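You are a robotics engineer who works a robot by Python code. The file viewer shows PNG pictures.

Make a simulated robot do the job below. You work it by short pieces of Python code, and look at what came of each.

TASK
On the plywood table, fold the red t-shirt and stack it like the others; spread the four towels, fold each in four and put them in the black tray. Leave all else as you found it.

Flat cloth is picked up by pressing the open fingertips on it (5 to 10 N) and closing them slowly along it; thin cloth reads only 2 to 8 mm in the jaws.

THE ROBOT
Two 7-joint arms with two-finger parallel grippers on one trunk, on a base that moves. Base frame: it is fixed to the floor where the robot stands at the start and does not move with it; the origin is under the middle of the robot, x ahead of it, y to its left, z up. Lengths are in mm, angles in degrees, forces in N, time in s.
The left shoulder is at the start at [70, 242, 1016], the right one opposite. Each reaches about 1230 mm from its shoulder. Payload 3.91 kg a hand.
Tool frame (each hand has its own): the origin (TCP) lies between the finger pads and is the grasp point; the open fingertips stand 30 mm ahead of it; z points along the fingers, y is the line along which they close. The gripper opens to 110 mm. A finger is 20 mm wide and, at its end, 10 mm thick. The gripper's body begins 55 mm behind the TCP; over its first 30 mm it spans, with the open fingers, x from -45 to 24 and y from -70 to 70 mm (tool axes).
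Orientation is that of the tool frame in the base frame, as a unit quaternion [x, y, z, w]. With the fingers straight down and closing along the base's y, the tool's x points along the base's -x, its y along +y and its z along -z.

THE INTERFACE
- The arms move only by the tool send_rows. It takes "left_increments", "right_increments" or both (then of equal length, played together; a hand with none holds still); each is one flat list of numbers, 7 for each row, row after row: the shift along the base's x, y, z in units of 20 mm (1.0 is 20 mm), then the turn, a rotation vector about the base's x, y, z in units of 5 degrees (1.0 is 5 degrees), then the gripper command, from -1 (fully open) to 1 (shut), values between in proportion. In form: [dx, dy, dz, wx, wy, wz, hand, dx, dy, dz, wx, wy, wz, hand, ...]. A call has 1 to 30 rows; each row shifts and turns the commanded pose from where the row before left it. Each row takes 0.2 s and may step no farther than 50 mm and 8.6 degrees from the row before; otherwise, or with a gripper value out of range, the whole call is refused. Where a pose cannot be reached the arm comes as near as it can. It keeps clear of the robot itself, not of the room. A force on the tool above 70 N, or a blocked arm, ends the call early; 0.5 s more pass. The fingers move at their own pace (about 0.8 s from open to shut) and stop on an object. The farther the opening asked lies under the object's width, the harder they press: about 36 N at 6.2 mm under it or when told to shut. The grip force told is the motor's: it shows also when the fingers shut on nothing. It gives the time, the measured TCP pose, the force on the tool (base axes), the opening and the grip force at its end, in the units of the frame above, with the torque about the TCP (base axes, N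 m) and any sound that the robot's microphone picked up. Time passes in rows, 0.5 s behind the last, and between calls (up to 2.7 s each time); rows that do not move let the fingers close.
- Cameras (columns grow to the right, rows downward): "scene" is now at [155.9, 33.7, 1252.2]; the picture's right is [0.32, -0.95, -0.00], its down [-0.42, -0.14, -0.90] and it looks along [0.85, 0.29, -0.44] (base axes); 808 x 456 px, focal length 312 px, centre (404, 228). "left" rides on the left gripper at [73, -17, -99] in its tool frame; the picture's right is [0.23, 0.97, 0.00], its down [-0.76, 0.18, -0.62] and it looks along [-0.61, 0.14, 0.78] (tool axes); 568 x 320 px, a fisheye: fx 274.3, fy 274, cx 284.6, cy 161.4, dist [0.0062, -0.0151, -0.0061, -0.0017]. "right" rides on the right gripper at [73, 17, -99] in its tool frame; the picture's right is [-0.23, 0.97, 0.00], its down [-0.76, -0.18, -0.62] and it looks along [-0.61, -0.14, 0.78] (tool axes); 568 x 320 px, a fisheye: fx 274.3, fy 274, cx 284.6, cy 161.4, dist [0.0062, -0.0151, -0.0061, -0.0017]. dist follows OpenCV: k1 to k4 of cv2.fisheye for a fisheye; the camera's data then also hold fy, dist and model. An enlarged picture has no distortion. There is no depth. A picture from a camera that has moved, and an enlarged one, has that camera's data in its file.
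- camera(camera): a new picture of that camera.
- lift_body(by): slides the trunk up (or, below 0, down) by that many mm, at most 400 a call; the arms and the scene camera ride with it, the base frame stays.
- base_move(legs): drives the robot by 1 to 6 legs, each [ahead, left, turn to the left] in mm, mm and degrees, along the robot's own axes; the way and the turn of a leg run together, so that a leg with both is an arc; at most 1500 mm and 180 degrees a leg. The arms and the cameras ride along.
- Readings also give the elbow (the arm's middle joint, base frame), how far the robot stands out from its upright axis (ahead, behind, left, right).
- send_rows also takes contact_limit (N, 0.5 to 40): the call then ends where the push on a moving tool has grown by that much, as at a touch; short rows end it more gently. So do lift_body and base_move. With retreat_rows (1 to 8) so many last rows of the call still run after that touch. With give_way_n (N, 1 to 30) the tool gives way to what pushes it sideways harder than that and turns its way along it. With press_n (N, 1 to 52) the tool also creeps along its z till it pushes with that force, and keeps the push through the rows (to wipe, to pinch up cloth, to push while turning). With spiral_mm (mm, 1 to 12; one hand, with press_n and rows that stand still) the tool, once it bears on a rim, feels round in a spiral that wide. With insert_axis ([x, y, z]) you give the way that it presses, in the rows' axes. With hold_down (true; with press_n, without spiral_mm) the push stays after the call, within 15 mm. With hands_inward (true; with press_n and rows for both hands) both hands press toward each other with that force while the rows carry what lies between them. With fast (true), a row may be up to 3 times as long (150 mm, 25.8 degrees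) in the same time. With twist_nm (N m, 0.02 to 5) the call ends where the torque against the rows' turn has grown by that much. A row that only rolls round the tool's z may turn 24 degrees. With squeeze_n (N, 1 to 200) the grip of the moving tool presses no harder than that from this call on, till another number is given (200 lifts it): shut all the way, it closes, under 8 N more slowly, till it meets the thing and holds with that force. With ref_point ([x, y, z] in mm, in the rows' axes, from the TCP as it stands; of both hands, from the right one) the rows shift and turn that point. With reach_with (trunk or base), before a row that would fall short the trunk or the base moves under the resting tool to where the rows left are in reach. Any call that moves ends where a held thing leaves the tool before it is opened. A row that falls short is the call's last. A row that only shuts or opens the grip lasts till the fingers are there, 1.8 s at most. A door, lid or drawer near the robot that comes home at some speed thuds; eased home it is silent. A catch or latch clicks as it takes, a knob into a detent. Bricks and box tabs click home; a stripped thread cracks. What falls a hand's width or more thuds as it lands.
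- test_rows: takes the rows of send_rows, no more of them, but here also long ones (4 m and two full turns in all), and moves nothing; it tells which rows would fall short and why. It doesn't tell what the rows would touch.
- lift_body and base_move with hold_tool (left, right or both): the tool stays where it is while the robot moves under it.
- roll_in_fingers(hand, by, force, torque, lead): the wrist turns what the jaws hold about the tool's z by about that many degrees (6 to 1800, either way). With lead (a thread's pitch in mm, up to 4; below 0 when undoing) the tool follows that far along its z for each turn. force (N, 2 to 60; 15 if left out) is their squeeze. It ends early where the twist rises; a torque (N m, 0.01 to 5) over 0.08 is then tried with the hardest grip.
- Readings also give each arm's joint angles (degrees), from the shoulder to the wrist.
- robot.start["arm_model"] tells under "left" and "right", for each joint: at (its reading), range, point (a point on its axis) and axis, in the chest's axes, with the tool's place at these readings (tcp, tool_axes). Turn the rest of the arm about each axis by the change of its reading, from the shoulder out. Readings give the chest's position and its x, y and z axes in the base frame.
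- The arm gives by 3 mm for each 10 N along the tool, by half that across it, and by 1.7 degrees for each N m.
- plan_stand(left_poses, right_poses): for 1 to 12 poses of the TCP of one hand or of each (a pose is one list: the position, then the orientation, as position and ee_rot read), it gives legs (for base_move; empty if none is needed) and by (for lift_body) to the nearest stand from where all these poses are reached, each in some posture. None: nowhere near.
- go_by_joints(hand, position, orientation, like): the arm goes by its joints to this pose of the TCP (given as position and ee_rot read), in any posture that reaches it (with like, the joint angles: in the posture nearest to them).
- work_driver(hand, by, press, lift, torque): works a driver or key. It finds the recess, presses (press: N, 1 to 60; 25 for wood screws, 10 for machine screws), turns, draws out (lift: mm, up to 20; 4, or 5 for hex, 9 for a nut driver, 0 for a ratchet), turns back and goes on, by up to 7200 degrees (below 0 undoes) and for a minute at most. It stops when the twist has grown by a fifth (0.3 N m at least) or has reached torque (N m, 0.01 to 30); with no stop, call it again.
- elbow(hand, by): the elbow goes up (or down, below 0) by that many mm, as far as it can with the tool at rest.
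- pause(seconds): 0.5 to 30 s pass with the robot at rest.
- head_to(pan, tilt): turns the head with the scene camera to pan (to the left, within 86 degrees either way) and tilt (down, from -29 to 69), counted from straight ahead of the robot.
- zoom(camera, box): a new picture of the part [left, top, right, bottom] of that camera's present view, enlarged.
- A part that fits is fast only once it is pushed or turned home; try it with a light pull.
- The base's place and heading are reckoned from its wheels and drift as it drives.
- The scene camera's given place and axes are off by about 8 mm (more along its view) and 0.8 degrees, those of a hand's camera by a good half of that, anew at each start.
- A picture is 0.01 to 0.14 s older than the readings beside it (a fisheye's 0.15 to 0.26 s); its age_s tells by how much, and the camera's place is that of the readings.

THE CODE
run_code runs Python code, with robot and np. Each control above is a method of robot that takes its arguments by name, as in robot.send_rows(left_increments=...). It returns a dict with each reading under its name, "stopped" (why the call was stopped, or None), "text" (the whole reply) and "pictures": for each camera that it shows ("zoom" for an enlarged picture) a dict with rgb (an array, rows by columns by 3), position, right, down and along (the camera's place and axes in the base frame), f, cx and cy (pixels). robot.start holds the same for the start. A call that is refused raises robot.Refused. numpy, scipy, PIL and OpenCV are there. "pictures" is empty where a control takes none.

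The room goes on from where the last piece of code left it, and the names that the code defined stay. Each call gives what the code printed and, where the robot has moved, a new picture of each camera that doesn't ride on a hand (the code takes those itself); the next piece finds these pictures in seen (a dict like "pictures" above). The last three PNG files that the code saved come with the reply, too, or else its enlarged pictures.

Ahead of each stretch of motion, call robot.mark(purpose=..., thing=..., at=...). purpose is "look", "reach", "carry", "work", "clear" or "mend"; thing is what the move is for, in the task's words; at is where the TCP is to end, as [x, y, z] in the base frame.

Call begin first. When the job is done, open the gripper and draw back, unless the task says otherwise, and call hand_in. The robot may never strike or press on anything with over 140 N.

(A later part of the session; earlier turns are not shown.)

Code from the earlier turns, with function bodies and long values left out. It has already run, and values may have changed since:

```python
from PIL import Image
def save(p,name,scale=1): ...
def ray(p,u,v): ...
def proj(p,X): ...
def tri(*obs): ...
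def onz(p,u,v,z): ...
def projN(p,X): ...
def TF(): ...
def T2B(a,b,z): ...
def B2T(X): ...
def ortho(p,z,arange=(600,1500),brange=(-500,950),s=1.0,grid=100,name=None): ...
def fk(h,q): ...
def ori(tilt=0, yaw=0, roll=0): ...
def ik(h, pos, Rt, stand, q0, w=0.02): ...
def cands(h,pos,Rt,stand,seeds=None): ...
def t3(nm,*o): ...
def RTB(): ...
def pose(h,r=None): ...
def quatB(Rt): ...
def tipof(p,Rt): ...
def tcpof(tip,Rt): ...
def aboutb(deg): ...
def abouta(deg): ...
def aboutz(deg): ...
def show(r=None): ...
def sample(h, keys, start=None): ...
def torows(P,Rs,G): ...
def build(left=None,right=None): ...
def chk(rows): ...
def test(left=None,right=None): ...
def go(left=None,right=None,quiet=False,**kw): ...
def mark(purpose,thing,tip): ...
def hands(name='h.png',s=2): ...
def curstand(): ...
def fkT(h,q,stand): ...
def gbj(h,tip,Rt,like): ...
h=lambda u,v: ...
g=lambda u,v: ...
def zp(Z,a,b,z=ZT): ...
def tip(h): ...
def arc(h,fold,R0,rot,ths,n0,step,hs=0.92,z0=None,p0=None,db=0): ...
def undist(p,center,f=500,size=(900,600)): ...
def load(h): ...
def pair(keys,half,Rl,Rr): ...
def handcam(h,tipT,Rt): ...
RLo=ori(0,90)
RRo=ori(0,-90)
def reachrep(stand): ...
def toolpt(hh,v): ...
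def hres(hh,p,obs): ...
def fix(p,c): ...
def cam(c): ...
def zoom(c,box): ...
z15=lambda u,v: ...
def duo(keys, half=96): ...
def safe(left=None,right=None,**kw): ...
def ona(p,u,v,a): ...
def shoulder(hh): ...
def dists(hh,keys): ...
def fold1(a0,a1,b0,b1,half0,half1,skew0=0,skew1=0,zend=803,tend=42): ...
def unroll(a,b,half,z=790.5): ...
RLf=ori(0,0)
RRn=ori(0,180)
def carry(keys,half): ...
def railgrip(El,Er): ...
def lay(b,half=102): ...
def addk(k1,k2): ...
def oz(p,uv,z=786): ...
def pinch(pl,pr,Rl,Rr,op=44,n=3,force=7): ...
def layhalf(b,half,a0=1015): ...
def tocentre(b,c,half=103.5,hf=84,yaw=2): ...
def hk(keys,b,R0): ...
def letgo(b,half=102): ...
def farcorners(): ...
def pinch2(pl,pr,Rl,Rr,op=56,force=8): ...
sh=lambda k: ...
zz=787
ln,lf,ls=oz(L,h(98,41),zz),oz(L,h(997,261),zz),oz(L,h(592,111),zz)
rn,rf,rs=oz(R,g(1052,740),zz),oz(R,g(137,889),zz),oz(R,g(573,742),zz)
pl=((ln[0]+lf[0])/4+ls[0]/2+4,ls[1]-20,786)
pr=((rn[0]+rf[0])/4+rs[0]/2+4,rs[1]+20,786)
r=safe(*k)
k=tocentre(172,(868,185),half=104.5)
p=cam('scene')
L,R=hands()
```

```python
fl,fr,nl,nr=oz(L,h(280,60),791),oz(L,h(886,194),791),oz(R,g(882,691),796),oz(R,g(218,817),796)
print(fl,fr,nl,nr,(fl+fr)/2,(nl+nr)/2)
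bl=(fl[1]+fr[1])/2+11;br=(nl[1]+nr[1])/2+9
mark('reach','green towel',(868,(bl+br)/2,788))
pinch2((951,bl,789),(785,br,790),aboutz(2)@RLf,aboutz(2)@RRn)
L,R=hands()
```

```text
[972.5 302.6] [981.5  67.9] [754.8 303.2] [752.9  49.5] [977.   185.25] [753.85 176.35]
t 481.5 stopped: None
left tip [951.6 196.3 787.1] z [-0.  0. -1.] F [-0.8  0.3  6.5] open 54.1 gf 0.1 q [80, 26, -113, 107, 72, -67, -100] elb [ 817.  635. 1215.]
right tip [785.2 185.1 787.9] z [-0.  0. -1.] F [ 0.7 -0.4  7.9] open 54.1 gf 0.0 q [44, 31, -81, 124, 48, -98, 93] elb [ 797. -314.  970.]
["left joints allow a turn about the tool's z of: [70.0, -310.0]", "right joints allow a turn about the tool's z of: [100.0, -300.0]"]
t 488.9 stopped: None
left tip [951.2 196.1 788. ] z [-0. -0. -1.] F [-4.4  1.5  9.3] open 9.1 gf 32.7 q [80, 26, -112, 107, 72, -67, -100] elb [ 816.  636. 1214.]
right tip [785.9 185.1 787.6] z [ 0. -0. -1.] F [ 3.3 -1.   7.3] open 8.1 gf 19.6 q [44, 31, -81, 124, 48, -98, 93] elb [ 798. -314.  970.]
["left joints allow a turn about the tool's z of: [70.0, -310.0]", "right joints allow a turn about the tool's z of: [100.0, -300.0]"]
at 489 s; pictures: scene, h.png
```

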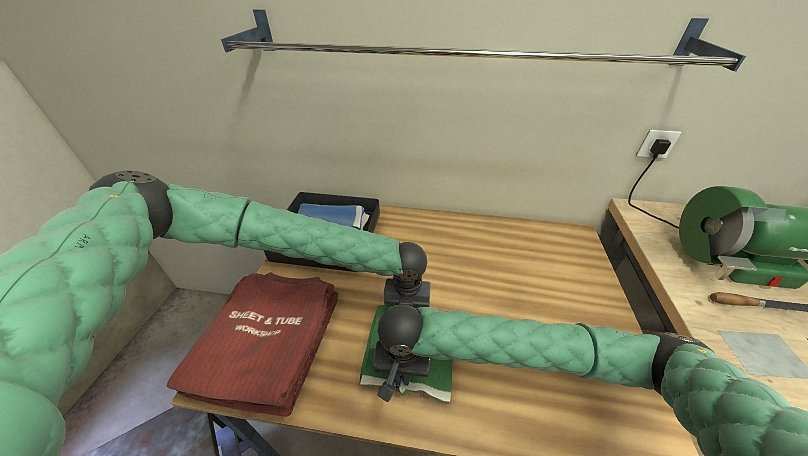

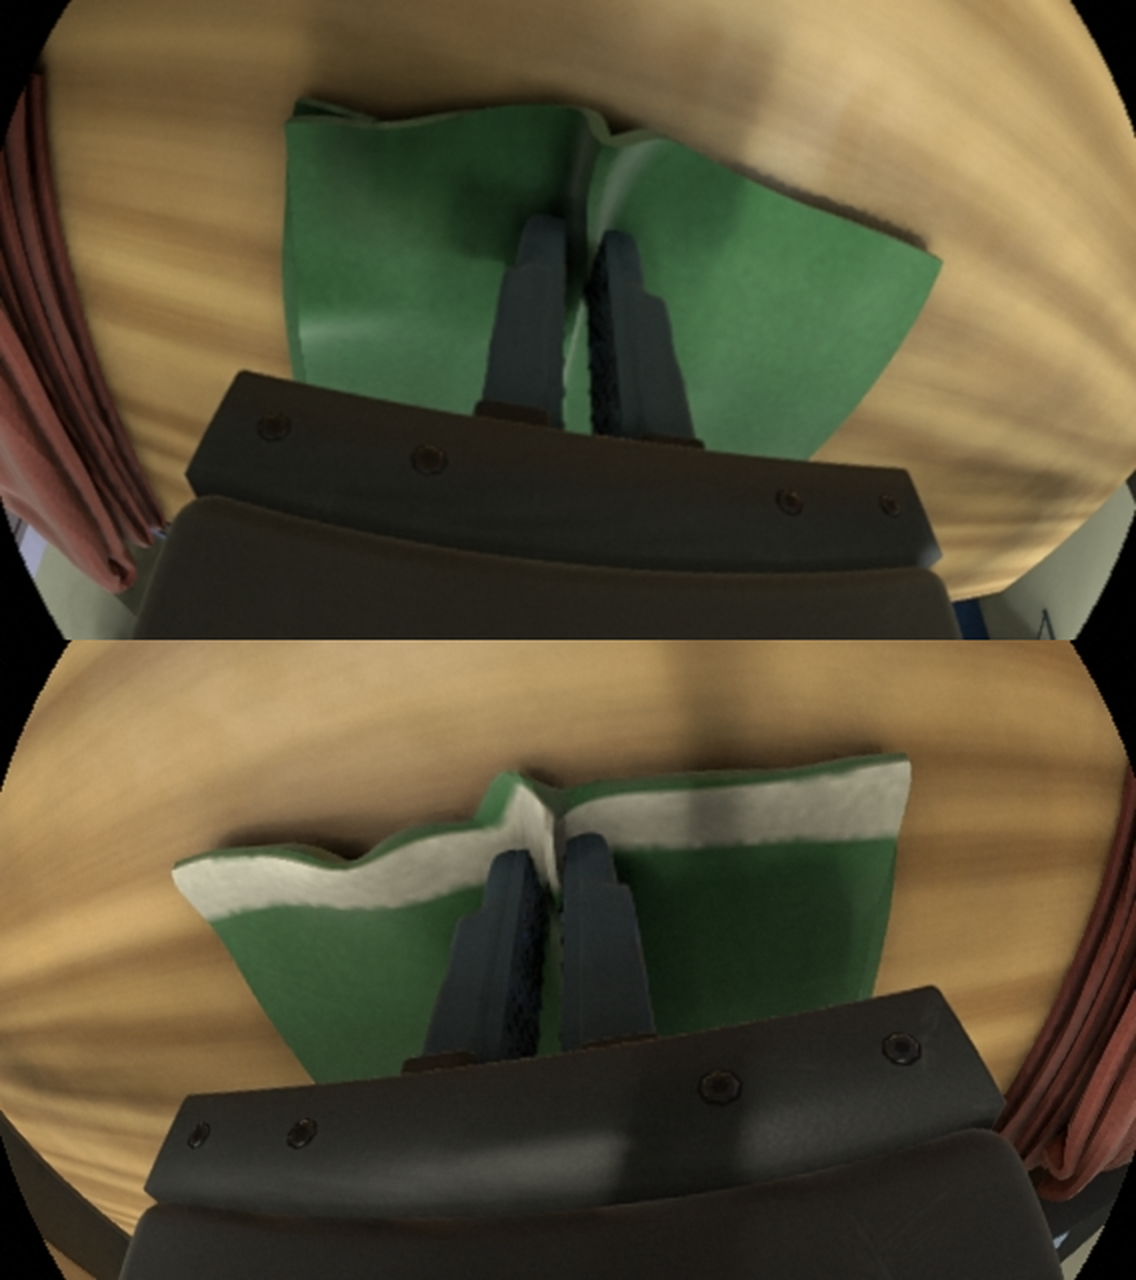

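```python
a_,b_,c_,d_=oz(L,h(286,123),793),oz(L,h(942,262),792),oz(R,g(908,757),796),oz(R,g(173,872),796)
print('far legs +b,-b',a_[1]-196.1,196.1-b_[1],'near',c_[1]-185.1,185.1-d_[1])
c=(tip('left')+tip('right'))/2;e=tip('left')-tip('right');yw=np.degrees(np.arctan2(e[1],e[0]));hf=np.linalg.norm(e[:2])/2-1;print(c,yw,hf)
k=carry([(2,(c[0],c[1],800),yw,0),(7,(c[0]+4,c[1]+4,940),yw,0),(11,(928,252,995),26,2),(16,(1002,382,1003),58,4),(20,(1048,490,996),80,5),(22,(1055,511,988),83,5)],hf)
mark('carry','green towel',(1055,511,988))
safe(*k)
L,R=hands();z=zoom('scene',[225,180,385,300]); save(z,'z.png')
```

```text
far legs +b,-b 82.9 108.8 near 96.6 111.6
[868.55 190.59 787.8 ] 3.8244374102484495 81.84809675094144
t 493.6 stopped: None
left tip [1065.   593.7  984.1] z [ 0.08  0.   -1.  ] F [ 0.  -2.1  0. ] open 8.1 gf 28.2 q [92, 57, -104, 101, 85, -74, -60] elb [ 616.  840. 1319.]
right tip [1043.8  431.4  984.2] z [ 0.08 -0.   -1.  ] F [ 0.5  2.  -0.6] open 7.3 gf 16.6 q [78, 7, -86, 87, 73, -91, 5] elb [ 958.  -72. 1206.]
["left joints allow a turn about the tool's z of: [110.0, -230.0]", "right joints allow a turn about the tool's z of: [180.0, -170.0]"]
at 495 s; pictures: scene, h.png, z.png
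```

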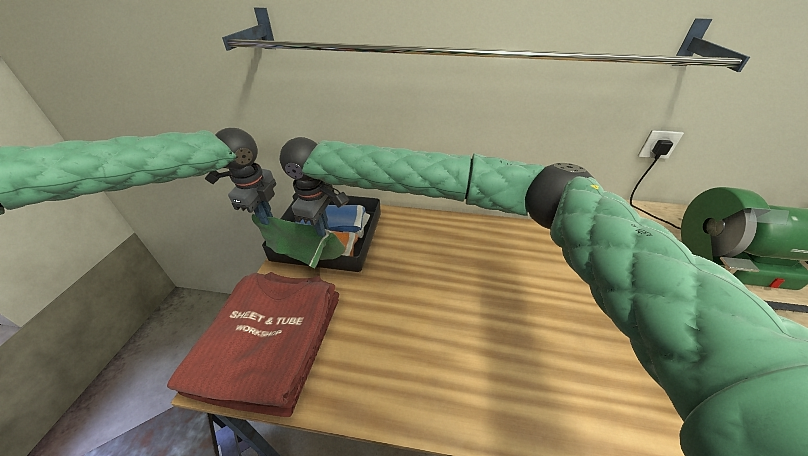

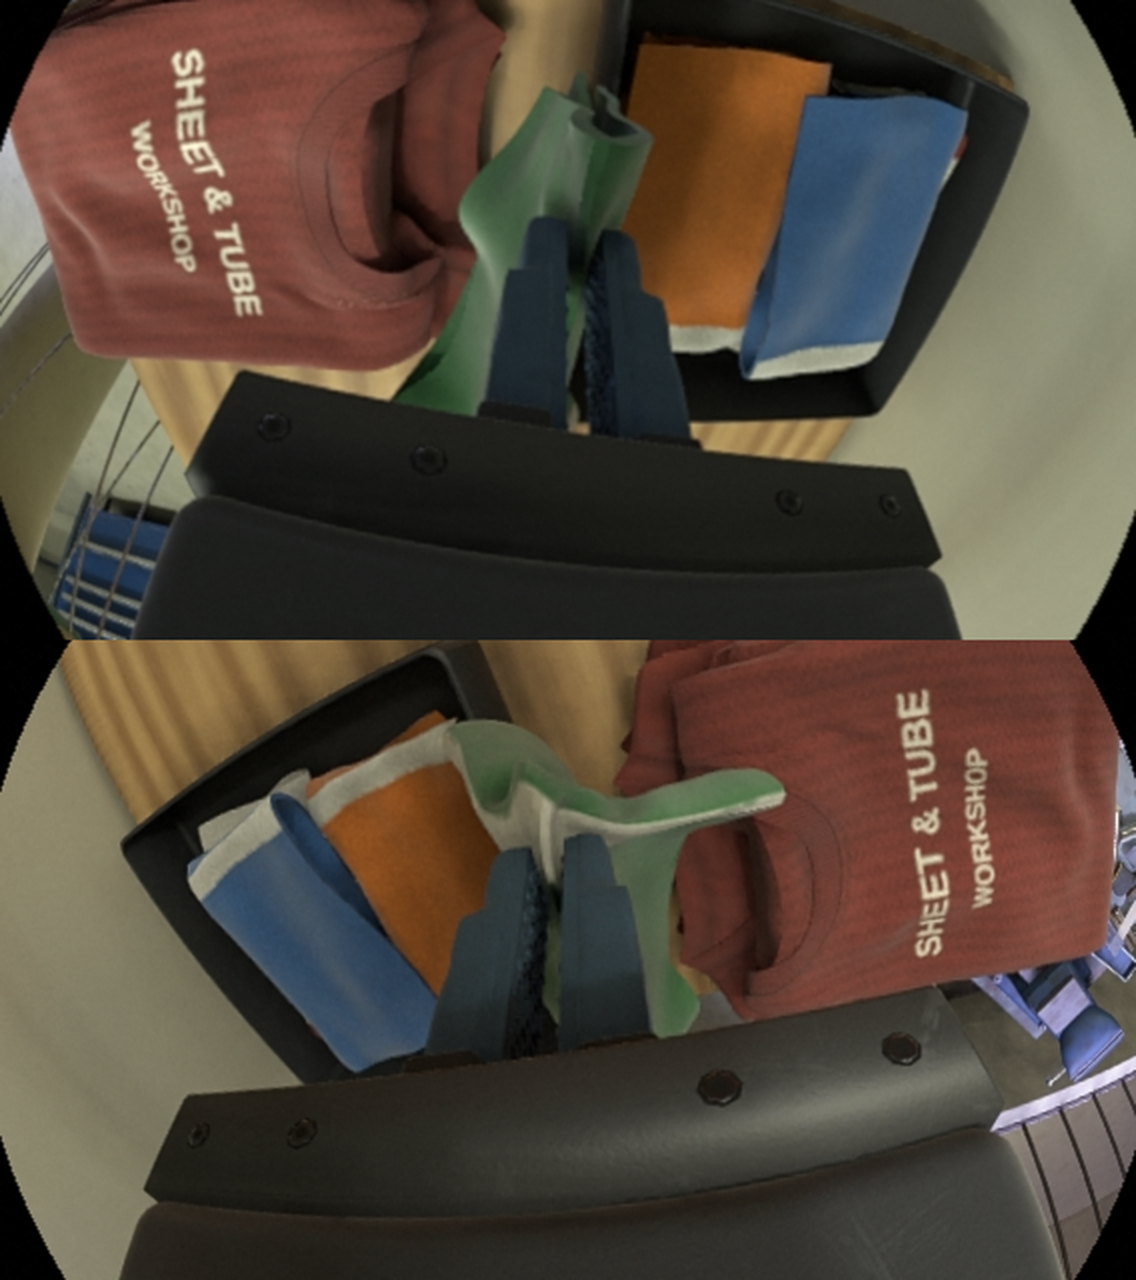

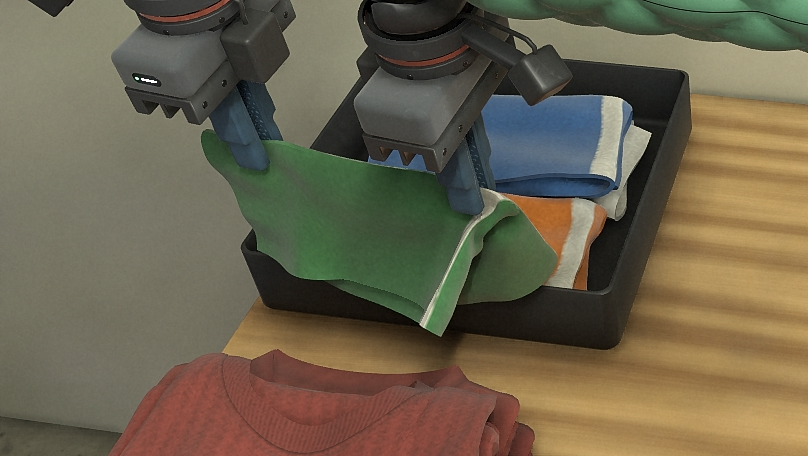

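```python
t3('far-right',(z,557,257),(R,*g(450,729)))
t3('far-right2',(z,515,300),(R,*g(535,740)))
t3('near-right',(z,420,324),(R,*g(783,797)))
t3('near-right2',(z,440,335),(R,*g(752,769)))
t3('near-left',(z,257,250),(L,*h(547,88)))
t3('near-mid',(z,300,279),(L,*h(461,205)),(R,*g(697,1010)))
```

```text
far-right [1091.  399.  884.] [0.2, 0.2]
far-right2 [1063.  425.  862.] [2.2, 2.2]
near-right [970. 451. 932.] [0.5, 0.5]
near-right2 [977. 444. 915.] [0.3, 0.3]
near-left [1056.  618.  895.] [3.3, 3.3]
near-mid [1025.  568.  905.] [3.3, 2.5, 2.0]
at 495 s; pictures: none, as the robot has not moved
```

```python
kl=hk([(2,1062,945,4),(4,1070,906,3),(6,1100,899,2),(8,1130,887,2),(10,1155,868,2),(12,1178,850,2),(13,1188,843,2)],593,RLo)
kr=hk([(2,1038,948,4),(4,1054,916,3),(6,1097,905,2),(8,1130,890,2),(10,1157,870,2),(12,1182,852,2),(13,1193,845,2)],431,RRo)
mark('carry','green towel',(1190,512,844))
safe(kl,kr)
L,R=hands();z=zoom('scene',[250,175,390,280]); save(z,'z.png')
```

```text
t 498.4 stopped: None
left tip [1187.9  591.4  843.2] z [ 0.04  0.   -1.  ] F [ 0.3 -0.6  0.4] open 7.8 gf 28.2 q [82, 42, -104, 75, 88, -67, -64] elb [ 729.  753. 1249.]
right tip [1193.4  429.2  845.3] z [ 0.04  0.   -1.  ] F [-0.5  1.  -0.2] open 7.3 gf 17.0 q [73, 0, -88, 57, 72, -80, -24] elb [ 936.  -11. 1157.]
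["left joints allow a turn about the tool's z of: [100.0, -230.0]", "right joints allow a turn about the tool's z of: [200.0, -140.0]"]
at 499 s; pictures: scene, h.png, z.png
```

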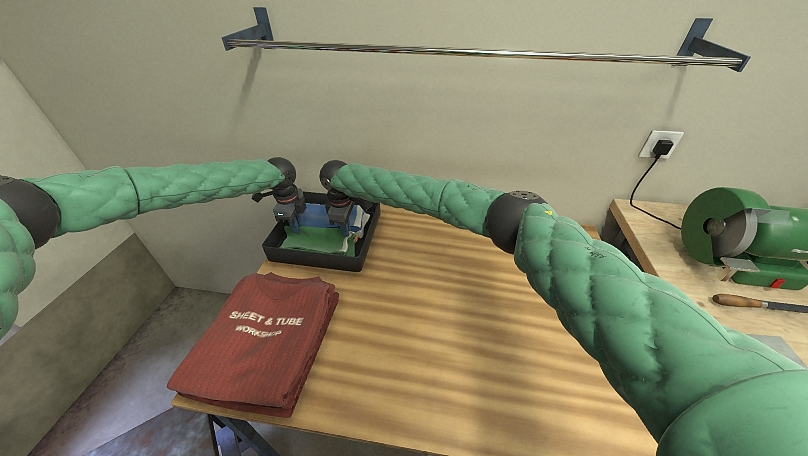

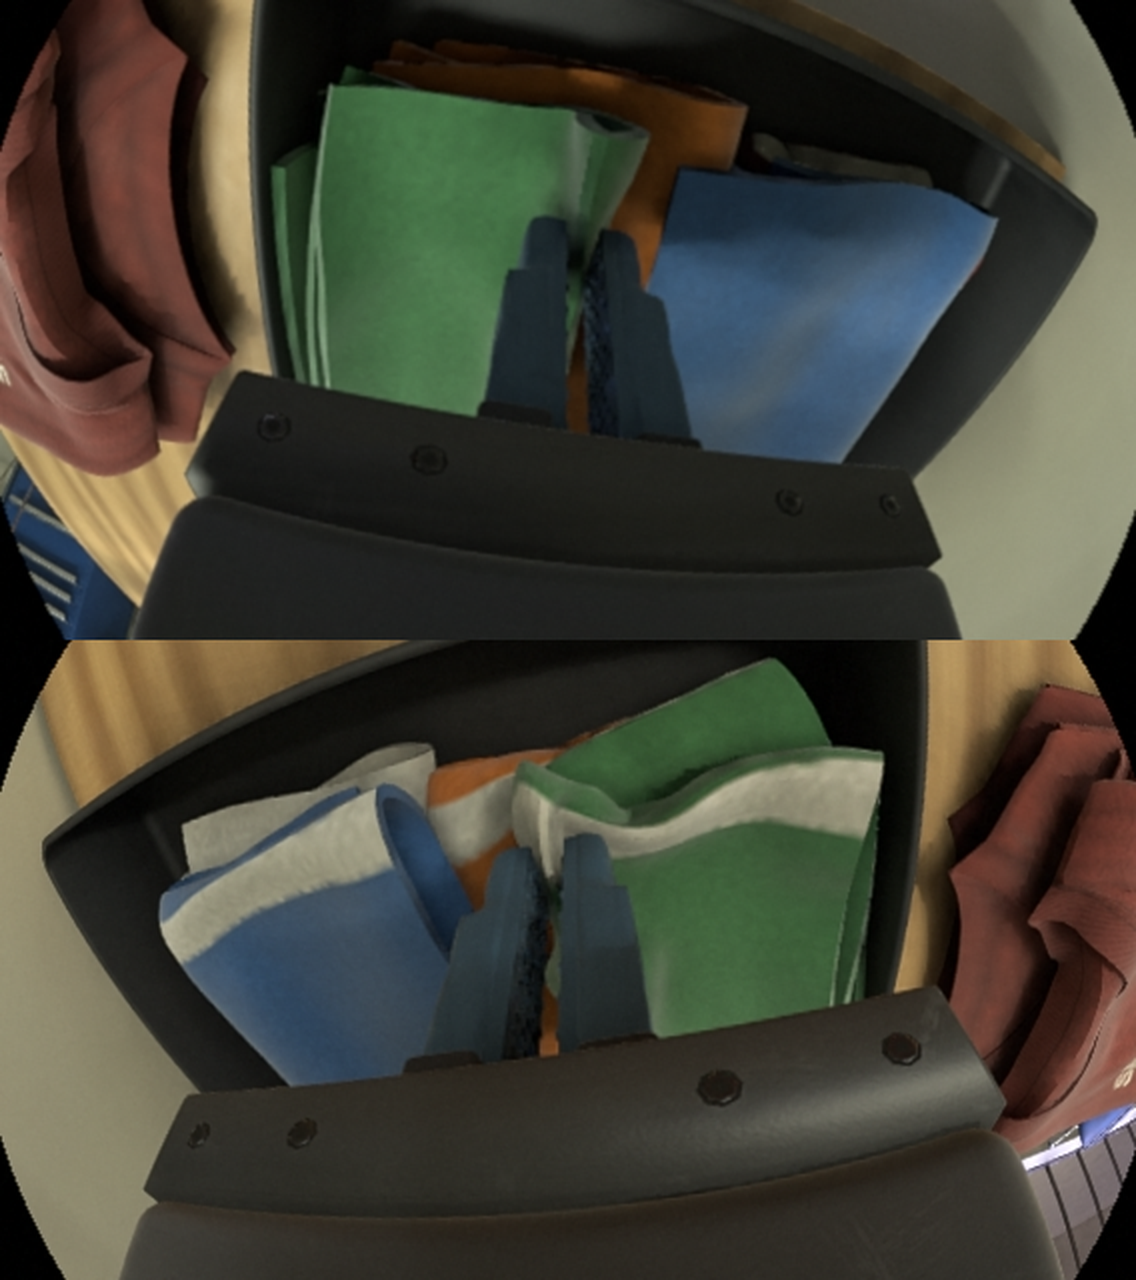

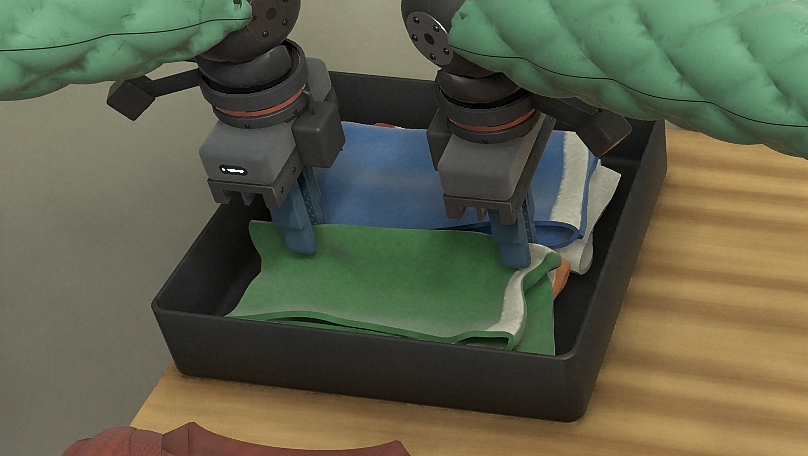

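```python
kl=hk([(2,1203,839,0),(3,1210,837,0)],593,RLo)
kr=hk([(2,1208,840,0),(3,1214,838,0)],431,RRo)
mark('carry','green towel',(1212,512,837))
safe(kl,kr)
L,R=hands();z=zoom('scene',[250,175,390,280]); save(z,'z.png')
```

```text
t 499.6 stopped: None
left tip [1210.1  593.3  837.3] z [-0.   -0.01 -1.  ] F [-0.2 -0.9  0.4] open 7.8 gf 28.0 q [81, 38, -103, 68, 90, -70, -68] elb [ 749.  731. 1239.]
right tip [1213.1  431.   837.8] z [-0.  0. -1.] F [-0.7  1.3  0.3] open 7.3 gf 16.6 q [72, -2, -87, 50, 74, -81, -29] elb [ 930.   12. 1155.]
["left joints allow a turn about the tool's z of: [100.0, -240.0]", "right joints allow a turn about the tool's z of: [210.0, -140.0]"]
at 500 s; pictures: scene, h.png, z.png
```

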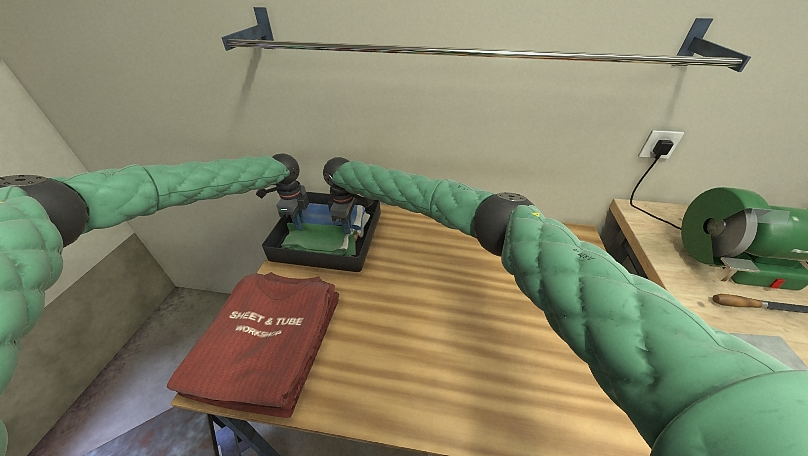

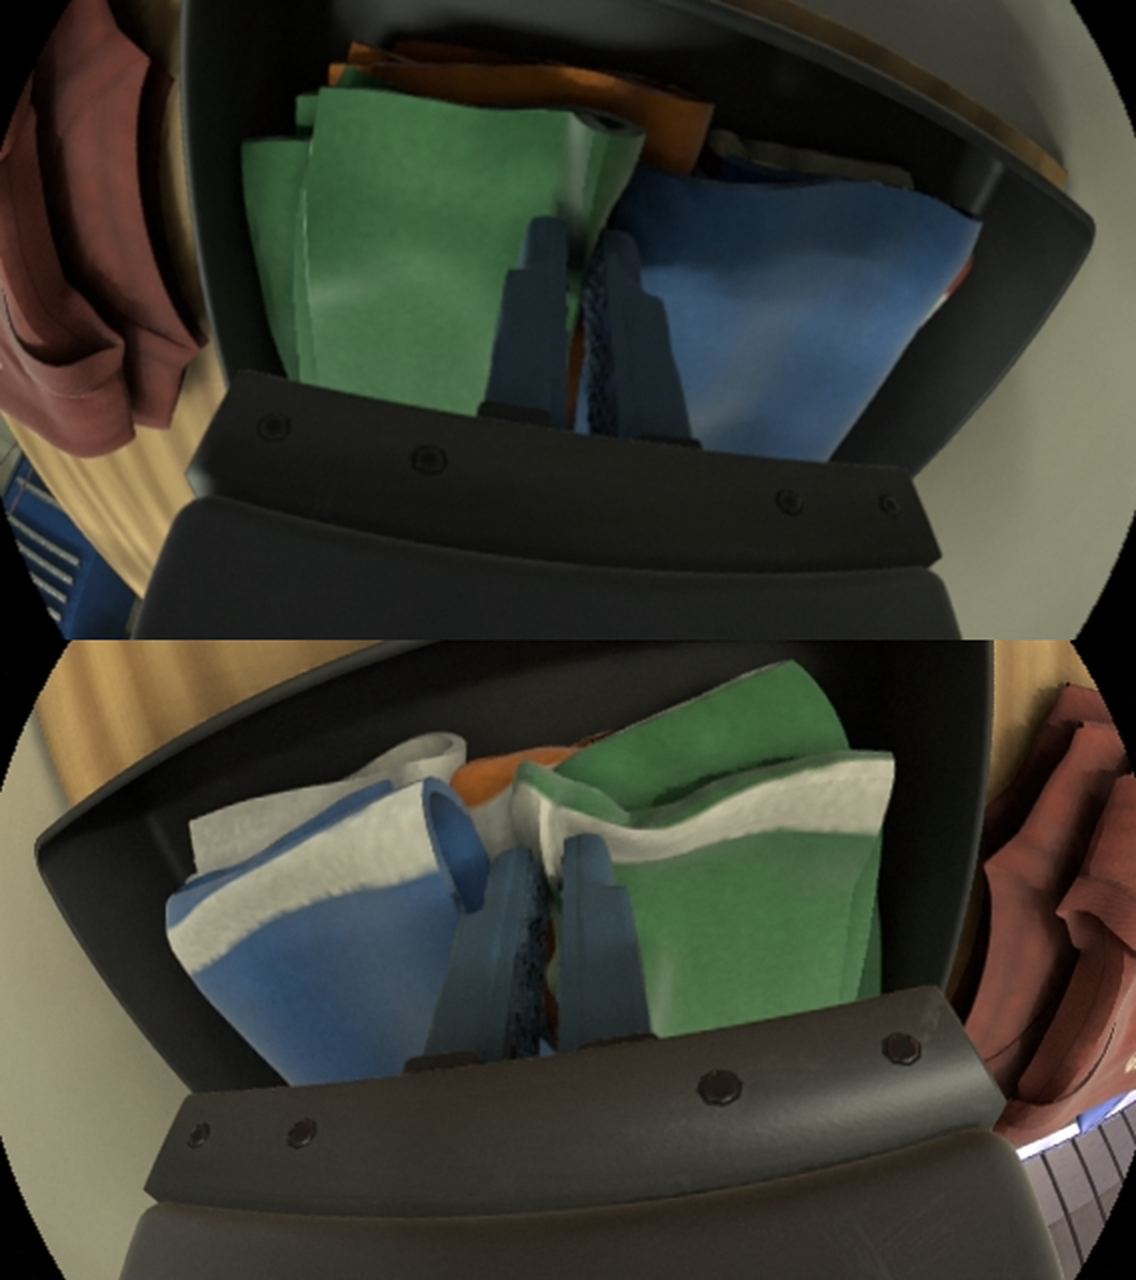

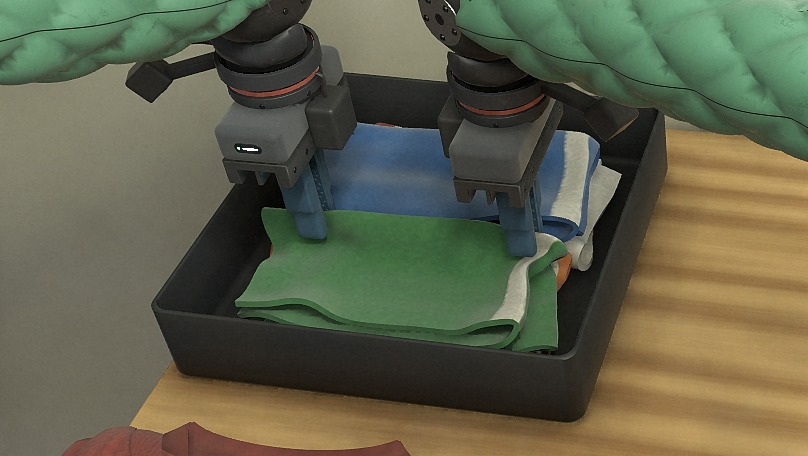

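```python
kl=hk([(1,1211,835,0,8),(3,1213,836,0,22),(5,1217,860,2,24),(8,1205,905,10,30)],593,RLo)
kr=hk([(1,1214,836,0,8),(3,1216,837,0,22),(5,1220,861,2,24),(8,1205,905,10,30)],431,RRo)
mark('clear','green towel',(1205,512,905))
safe(kl,kr)
L,R=hands();z=zoom('scene',[250,175,390,280]); save(z,'z.png')
```

```text
t 502.1 stopped: None
left tip [1204.9  593.2  905.1] z [ 0.17  0.   -0.98] F [ 0.1 -0.   0. ] open 31.2 gf 0.1 q [86, 45, -104, 80, 84, -64, -60] elb [ 711.  772. 1279.]
right tip [1205.5  430.4  904.6] z [ 0.17 -0.   -0.99] F [-0.1  0.6 -0.1] open 28.3 gf 0.0 q [77, 2, -90, 63, 68, -80, -19] elb [ 949.  -28. 1193.]
["left joints allow a turn about the tool's z of: [110.0, -230.0]", "right joints allow a turn about the tool's z of: [200.0, -150.0]"]
at 502 s; pictures: scene, h.png, z.png
```

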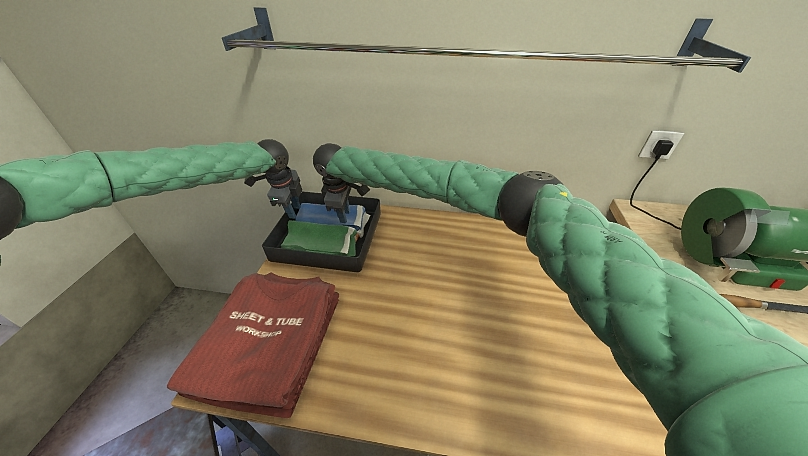

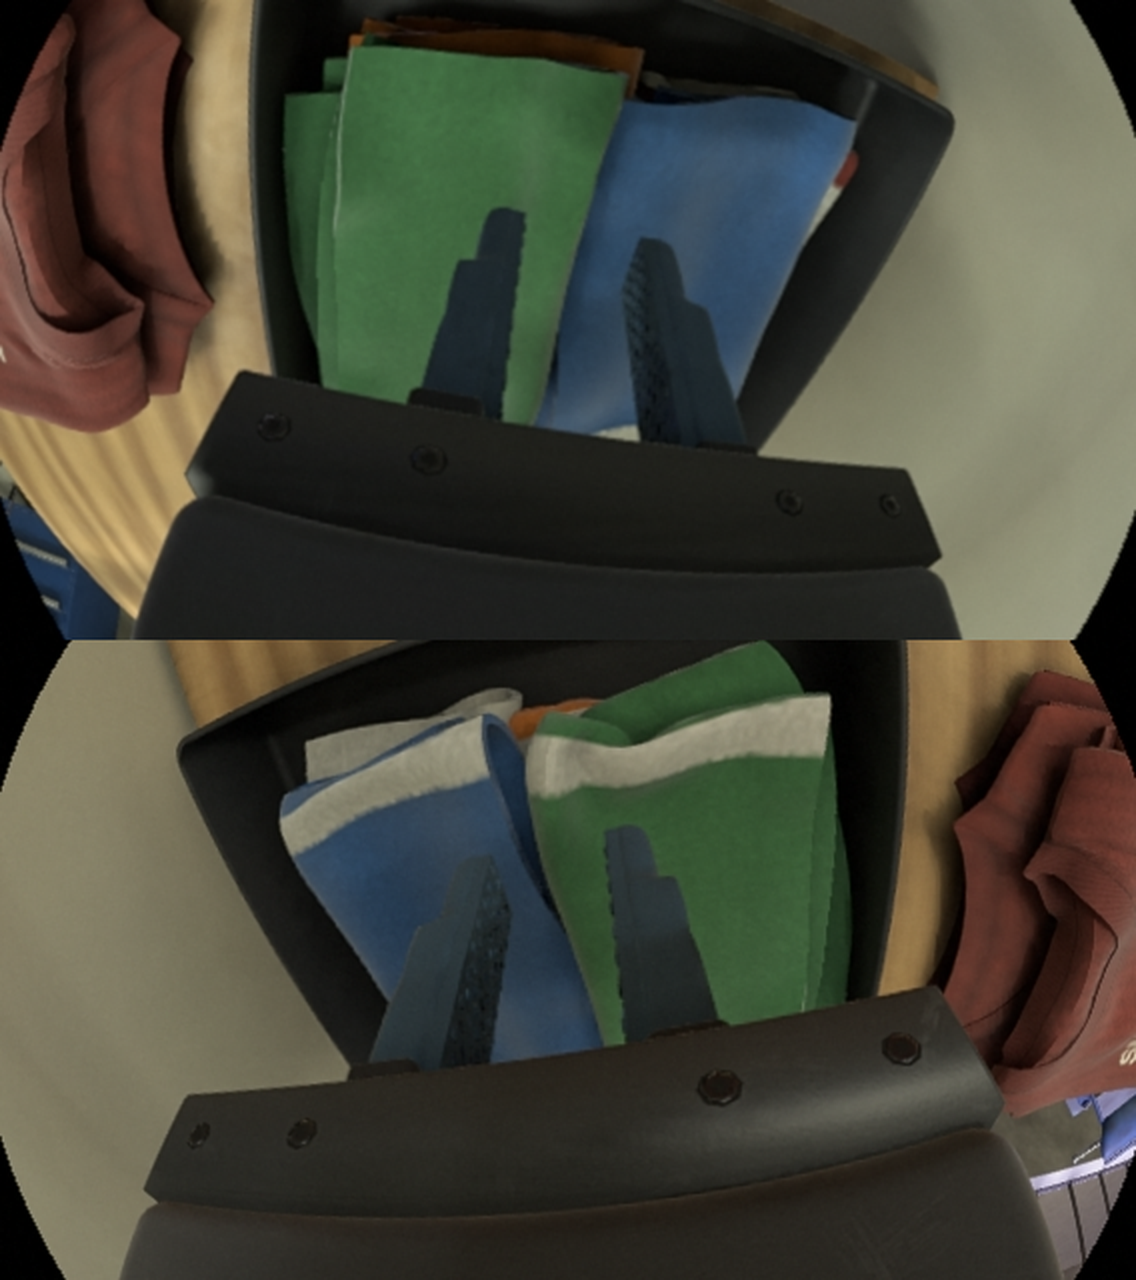

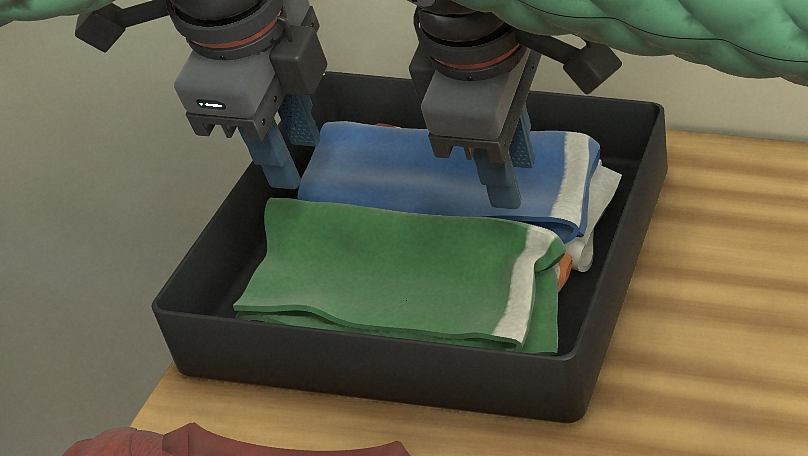

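```python
t3('g top L',(z,234,305),(L,*h(349,48)))
t3('g fold L',(z,268,199),(L,*h(630,76)))
t3('g top R',(z,523,340),(R,*g(830,695)))
t3('g stripe in',(z,493,333),(R,*g(824,757)))
t3('g fold stripe',(z,527,224),(R,*g(541,797)))
t3('g low R',(z,557,352),(R,*g(765,642)))
t3('b fold L',(z,326,123),(L,*h(856,122)))
t3('b top R',(z,581,224),(R,*g(484,716)))
t3('w top R',(z,621,175),(R,*g(305,743)))
print('g low corners',oz(L,h(324,60),815),oz(L,h(285,95),822),'orange',oz(L,h(351,36),803),oz(L,h(366,19),797),oz(L,h(398,16),788))
for nm,(u,v) in dict(rimFR=(661,104),rimNL=(153,304),rimNR=(570,357)).items(): print(nm,B2T(onz(z,u,v,843)).round())
zl=zoom('left',[130,0,440,110]);im=np.asarray(zl['rgb']).astype(float)
Image.fromarray((255*(im/255)**0.55).astype(np.uint8)).resize((1136,1136),Image.LANCZOS).save('zl.png')
zr=zoom('right',[130,0,440,110]);im=np.asarray(zr['rgb']).astype(float)
Image.fromarray((255*(im/255)**0.7).astype(np.uint8)).resize((1136,1136),Image.LANCZOS).save('zr.png')
```

```text
g top L [1126.  625.  828.] [2.0, 2.0]
g fold L [1221.  635.  851.] [3.3, 3.3]
g top R [1114.  406.  838.] [0.4, 0.4]
g stripe in [1117.  429.  838.] [0.6, 0.6]
g fold stripe [1221.  430.  849.] [1.5, 1.5]
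g low R [1131.  389.  810.] [0.7, 0.7]
b fold L [1334.  639.  837.] [0.9, 0.9]
b top R [1236.  395.  841.] [0.9, 0.9]
w top R [1349.  391.  800.] [0.9, 0.9]
g low corners [1115.7  615.5] [1102.2  602.6] orange [1123.5  623.4] [1127.9  629.9] [1140.1  630.8]
rimFR [1395.  365.  843.]
rimNL [1104.  674.  843.]
rimNR [1098.  367.  843.]
at 502 s; pictures: zl.png, zr.png
```

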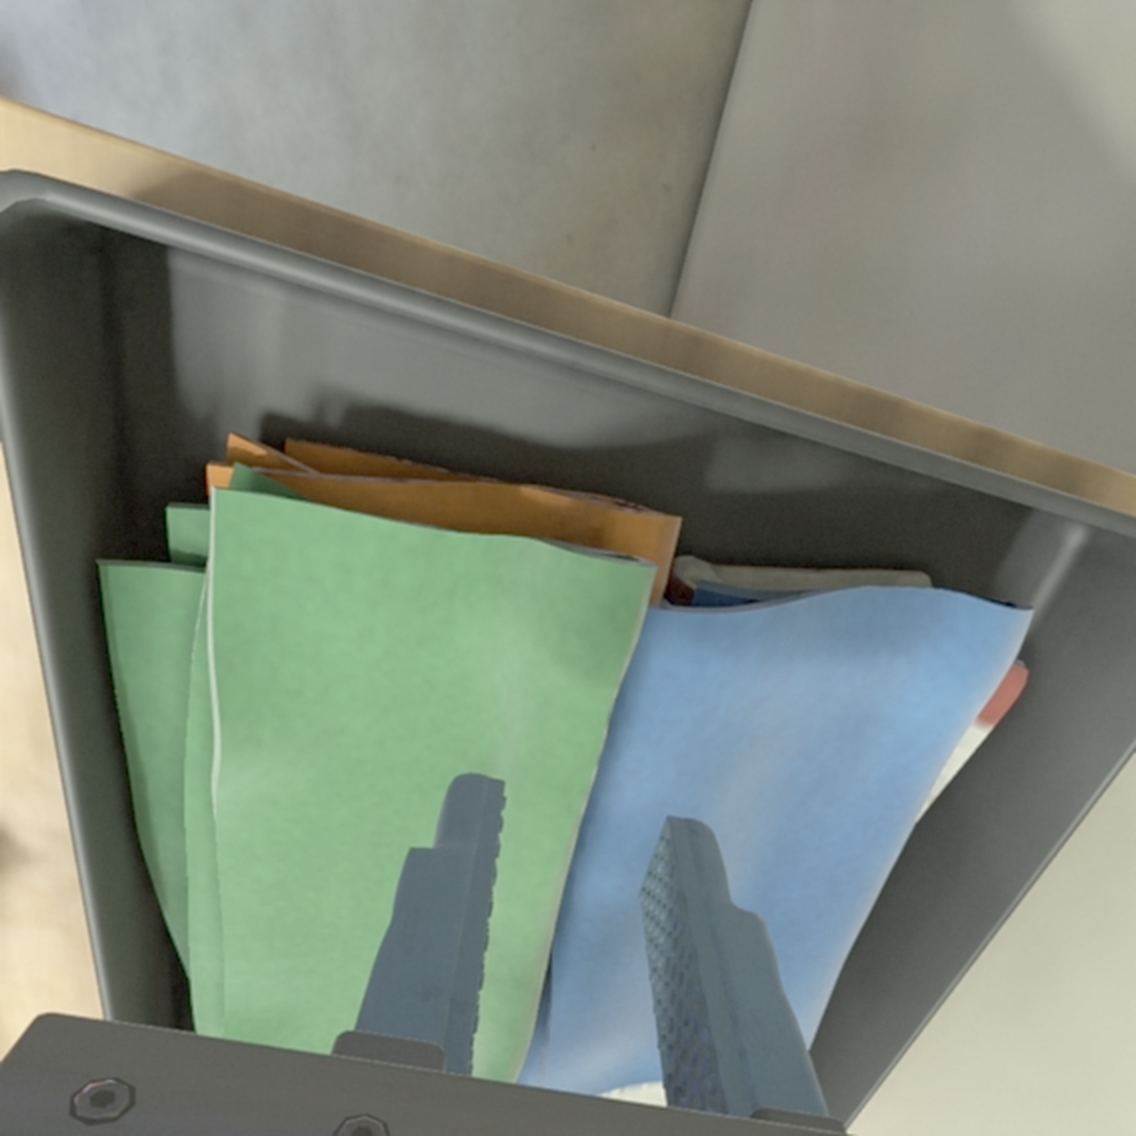

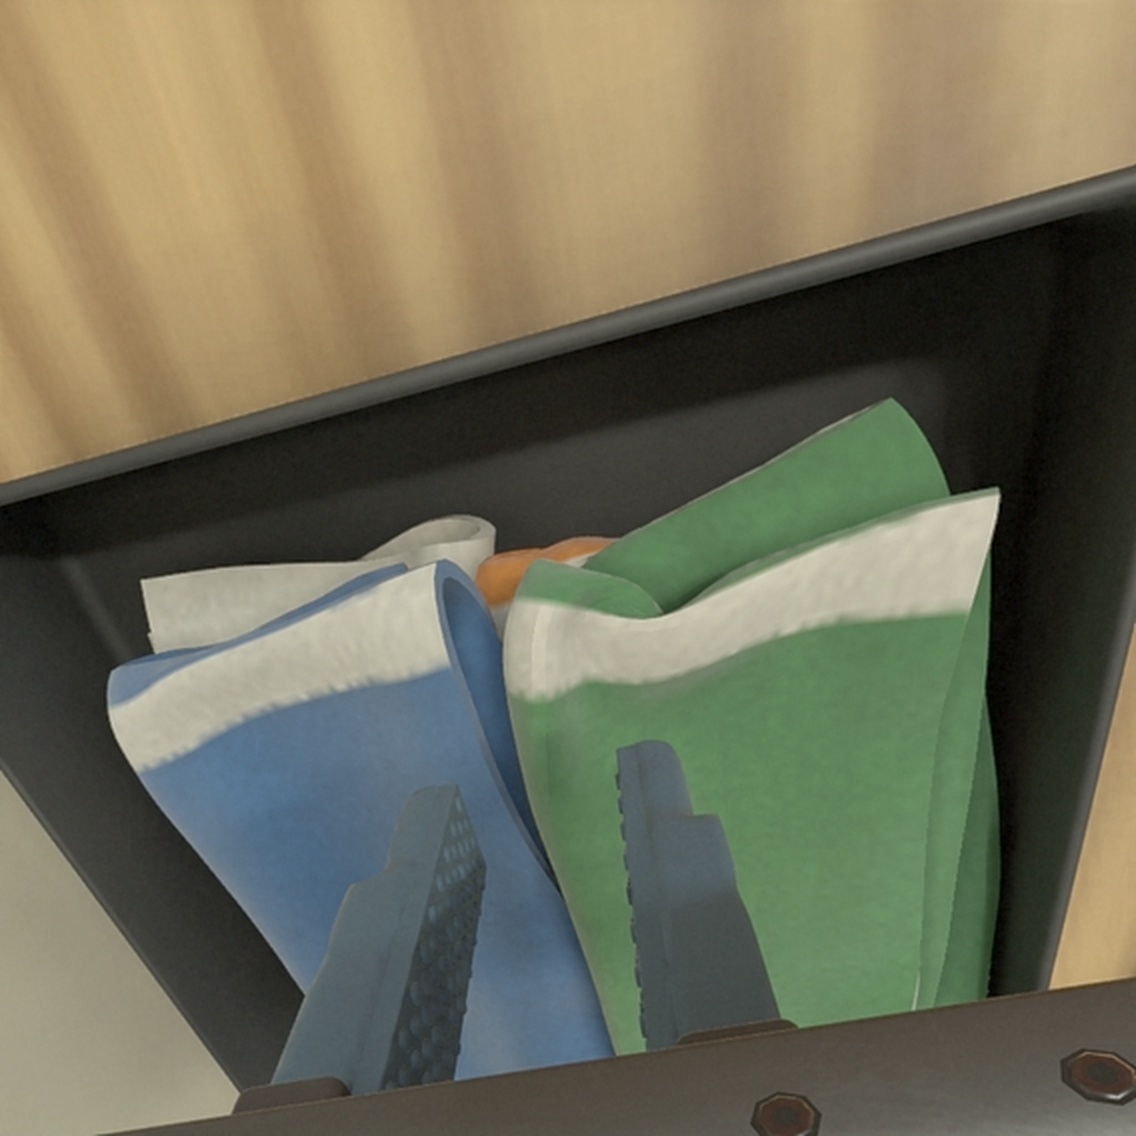

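```python
kl=[(3,(1170,590,975),aboutb(20)@RLo,60),(8,(1020,600,1080),aboutb(35)@RLo,100),(11,(950,610,1110),aboutb(40)@RLo,110)]
kr=[(3,(1165,400,975),aboutb(20)@RRo,60),(8,(1050,220,1065),aboutb(35)@RRo,100),(13,(1000,0,1100),aboutb(40)@RRo,110)]
print(dists('left',kl),dists('right',kr))
mark('clear','towels',(975,305,1105))
safe(kl,kr)
L,R=hands()
z=zoom('scene',[150,175,430,425]); save(z,'z.png',2)
```

```text
[854. 830. 802. 773. 740. 699. 656. 615. 579. 552. 527. 505.] [932. 906. 875. 841. 801. 750. 695. 641. 594. 557. 522. 490. 461. 439.]
left 13 rows, max step 41.9 max turn 3.3
right 13 rows, max step 52.5 max turn 3.4
Traceback (most recent call last):
  File "code164", line 5, in <module>
    safe(kl,kr)
    ~~~~^^^^^^^
  File "code63", line 7, in safe
    return go(left,right,**kw)
  File "code14", line 55, in go
    assert np.linalg.norm(v[:,:3],axis=1).max()*20<=50 and np.linalg.norm(v[:,3:6],axis=1).max()*5<=8.6,(h,chk(rows))
           ^^^^^^^^^^^^^^^^^^^^^^^^^^^^^^^^^^^^^^^^^^^^^^^^^^^^^^^^^^^^^^^^^^^^^^^^^^^^^^^^^^^^^^^^^^^^
AssertionError: ('right', None)
at 502 s; pictures: scene
```

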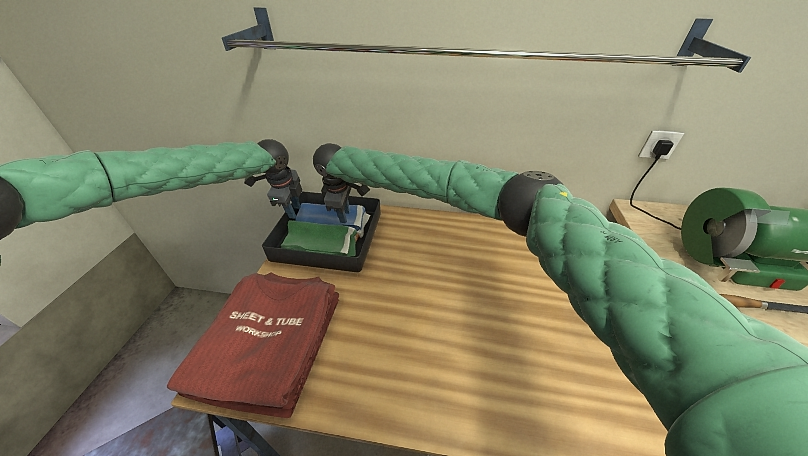

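```python
kl=[(3,(1170,590,975),aboutb(17)@RLo,60),(8,(1040,595,1070),aboutb(24)@RLo,100),(12,(975,600,1100),aboutb(25)@RLo,110)]
kr=[(3,(1168,405,975),aboutb(17)@RRo,60),(8,(1060,265,1060),aboutb(24)@RRo,100),(12,(1000,140,1100),aboutb(25)@RRo,110)]
mark('clear','towels',(990,370,1100))
safe(kl,kr)
L,R=hands()
z=zoom('scene',[150,175,430,425]); save(z,'z.png',2)
```

```text
t 505.6 stopped: None
left tip [ 973.7  598.5 1101.5] z [ 0.42  0.   -0.91] F [0.1 0.1 0.4] open 110.0 gf 0.0 q [99, 74, -101, 123, 73, -68, -45] elb [ 471.  893. 1337.]
right tip [ 998.7  139.4 1101.1] z [ 0.43  0.   -0.9 ] F [0.3 0.9 0.6] open 110.0 gf 0.0 q [88, 40, -89, 127, 63, -93, 5] elb [ 911. -366. 1298.]
["left joints allow a turn about the tool's z of: [120.0, -220.0]", "right joints allow a turn about the tool's z of: [180.0, -190.0]"]
at 506 s; pictures: scene, h.png, z.png
```

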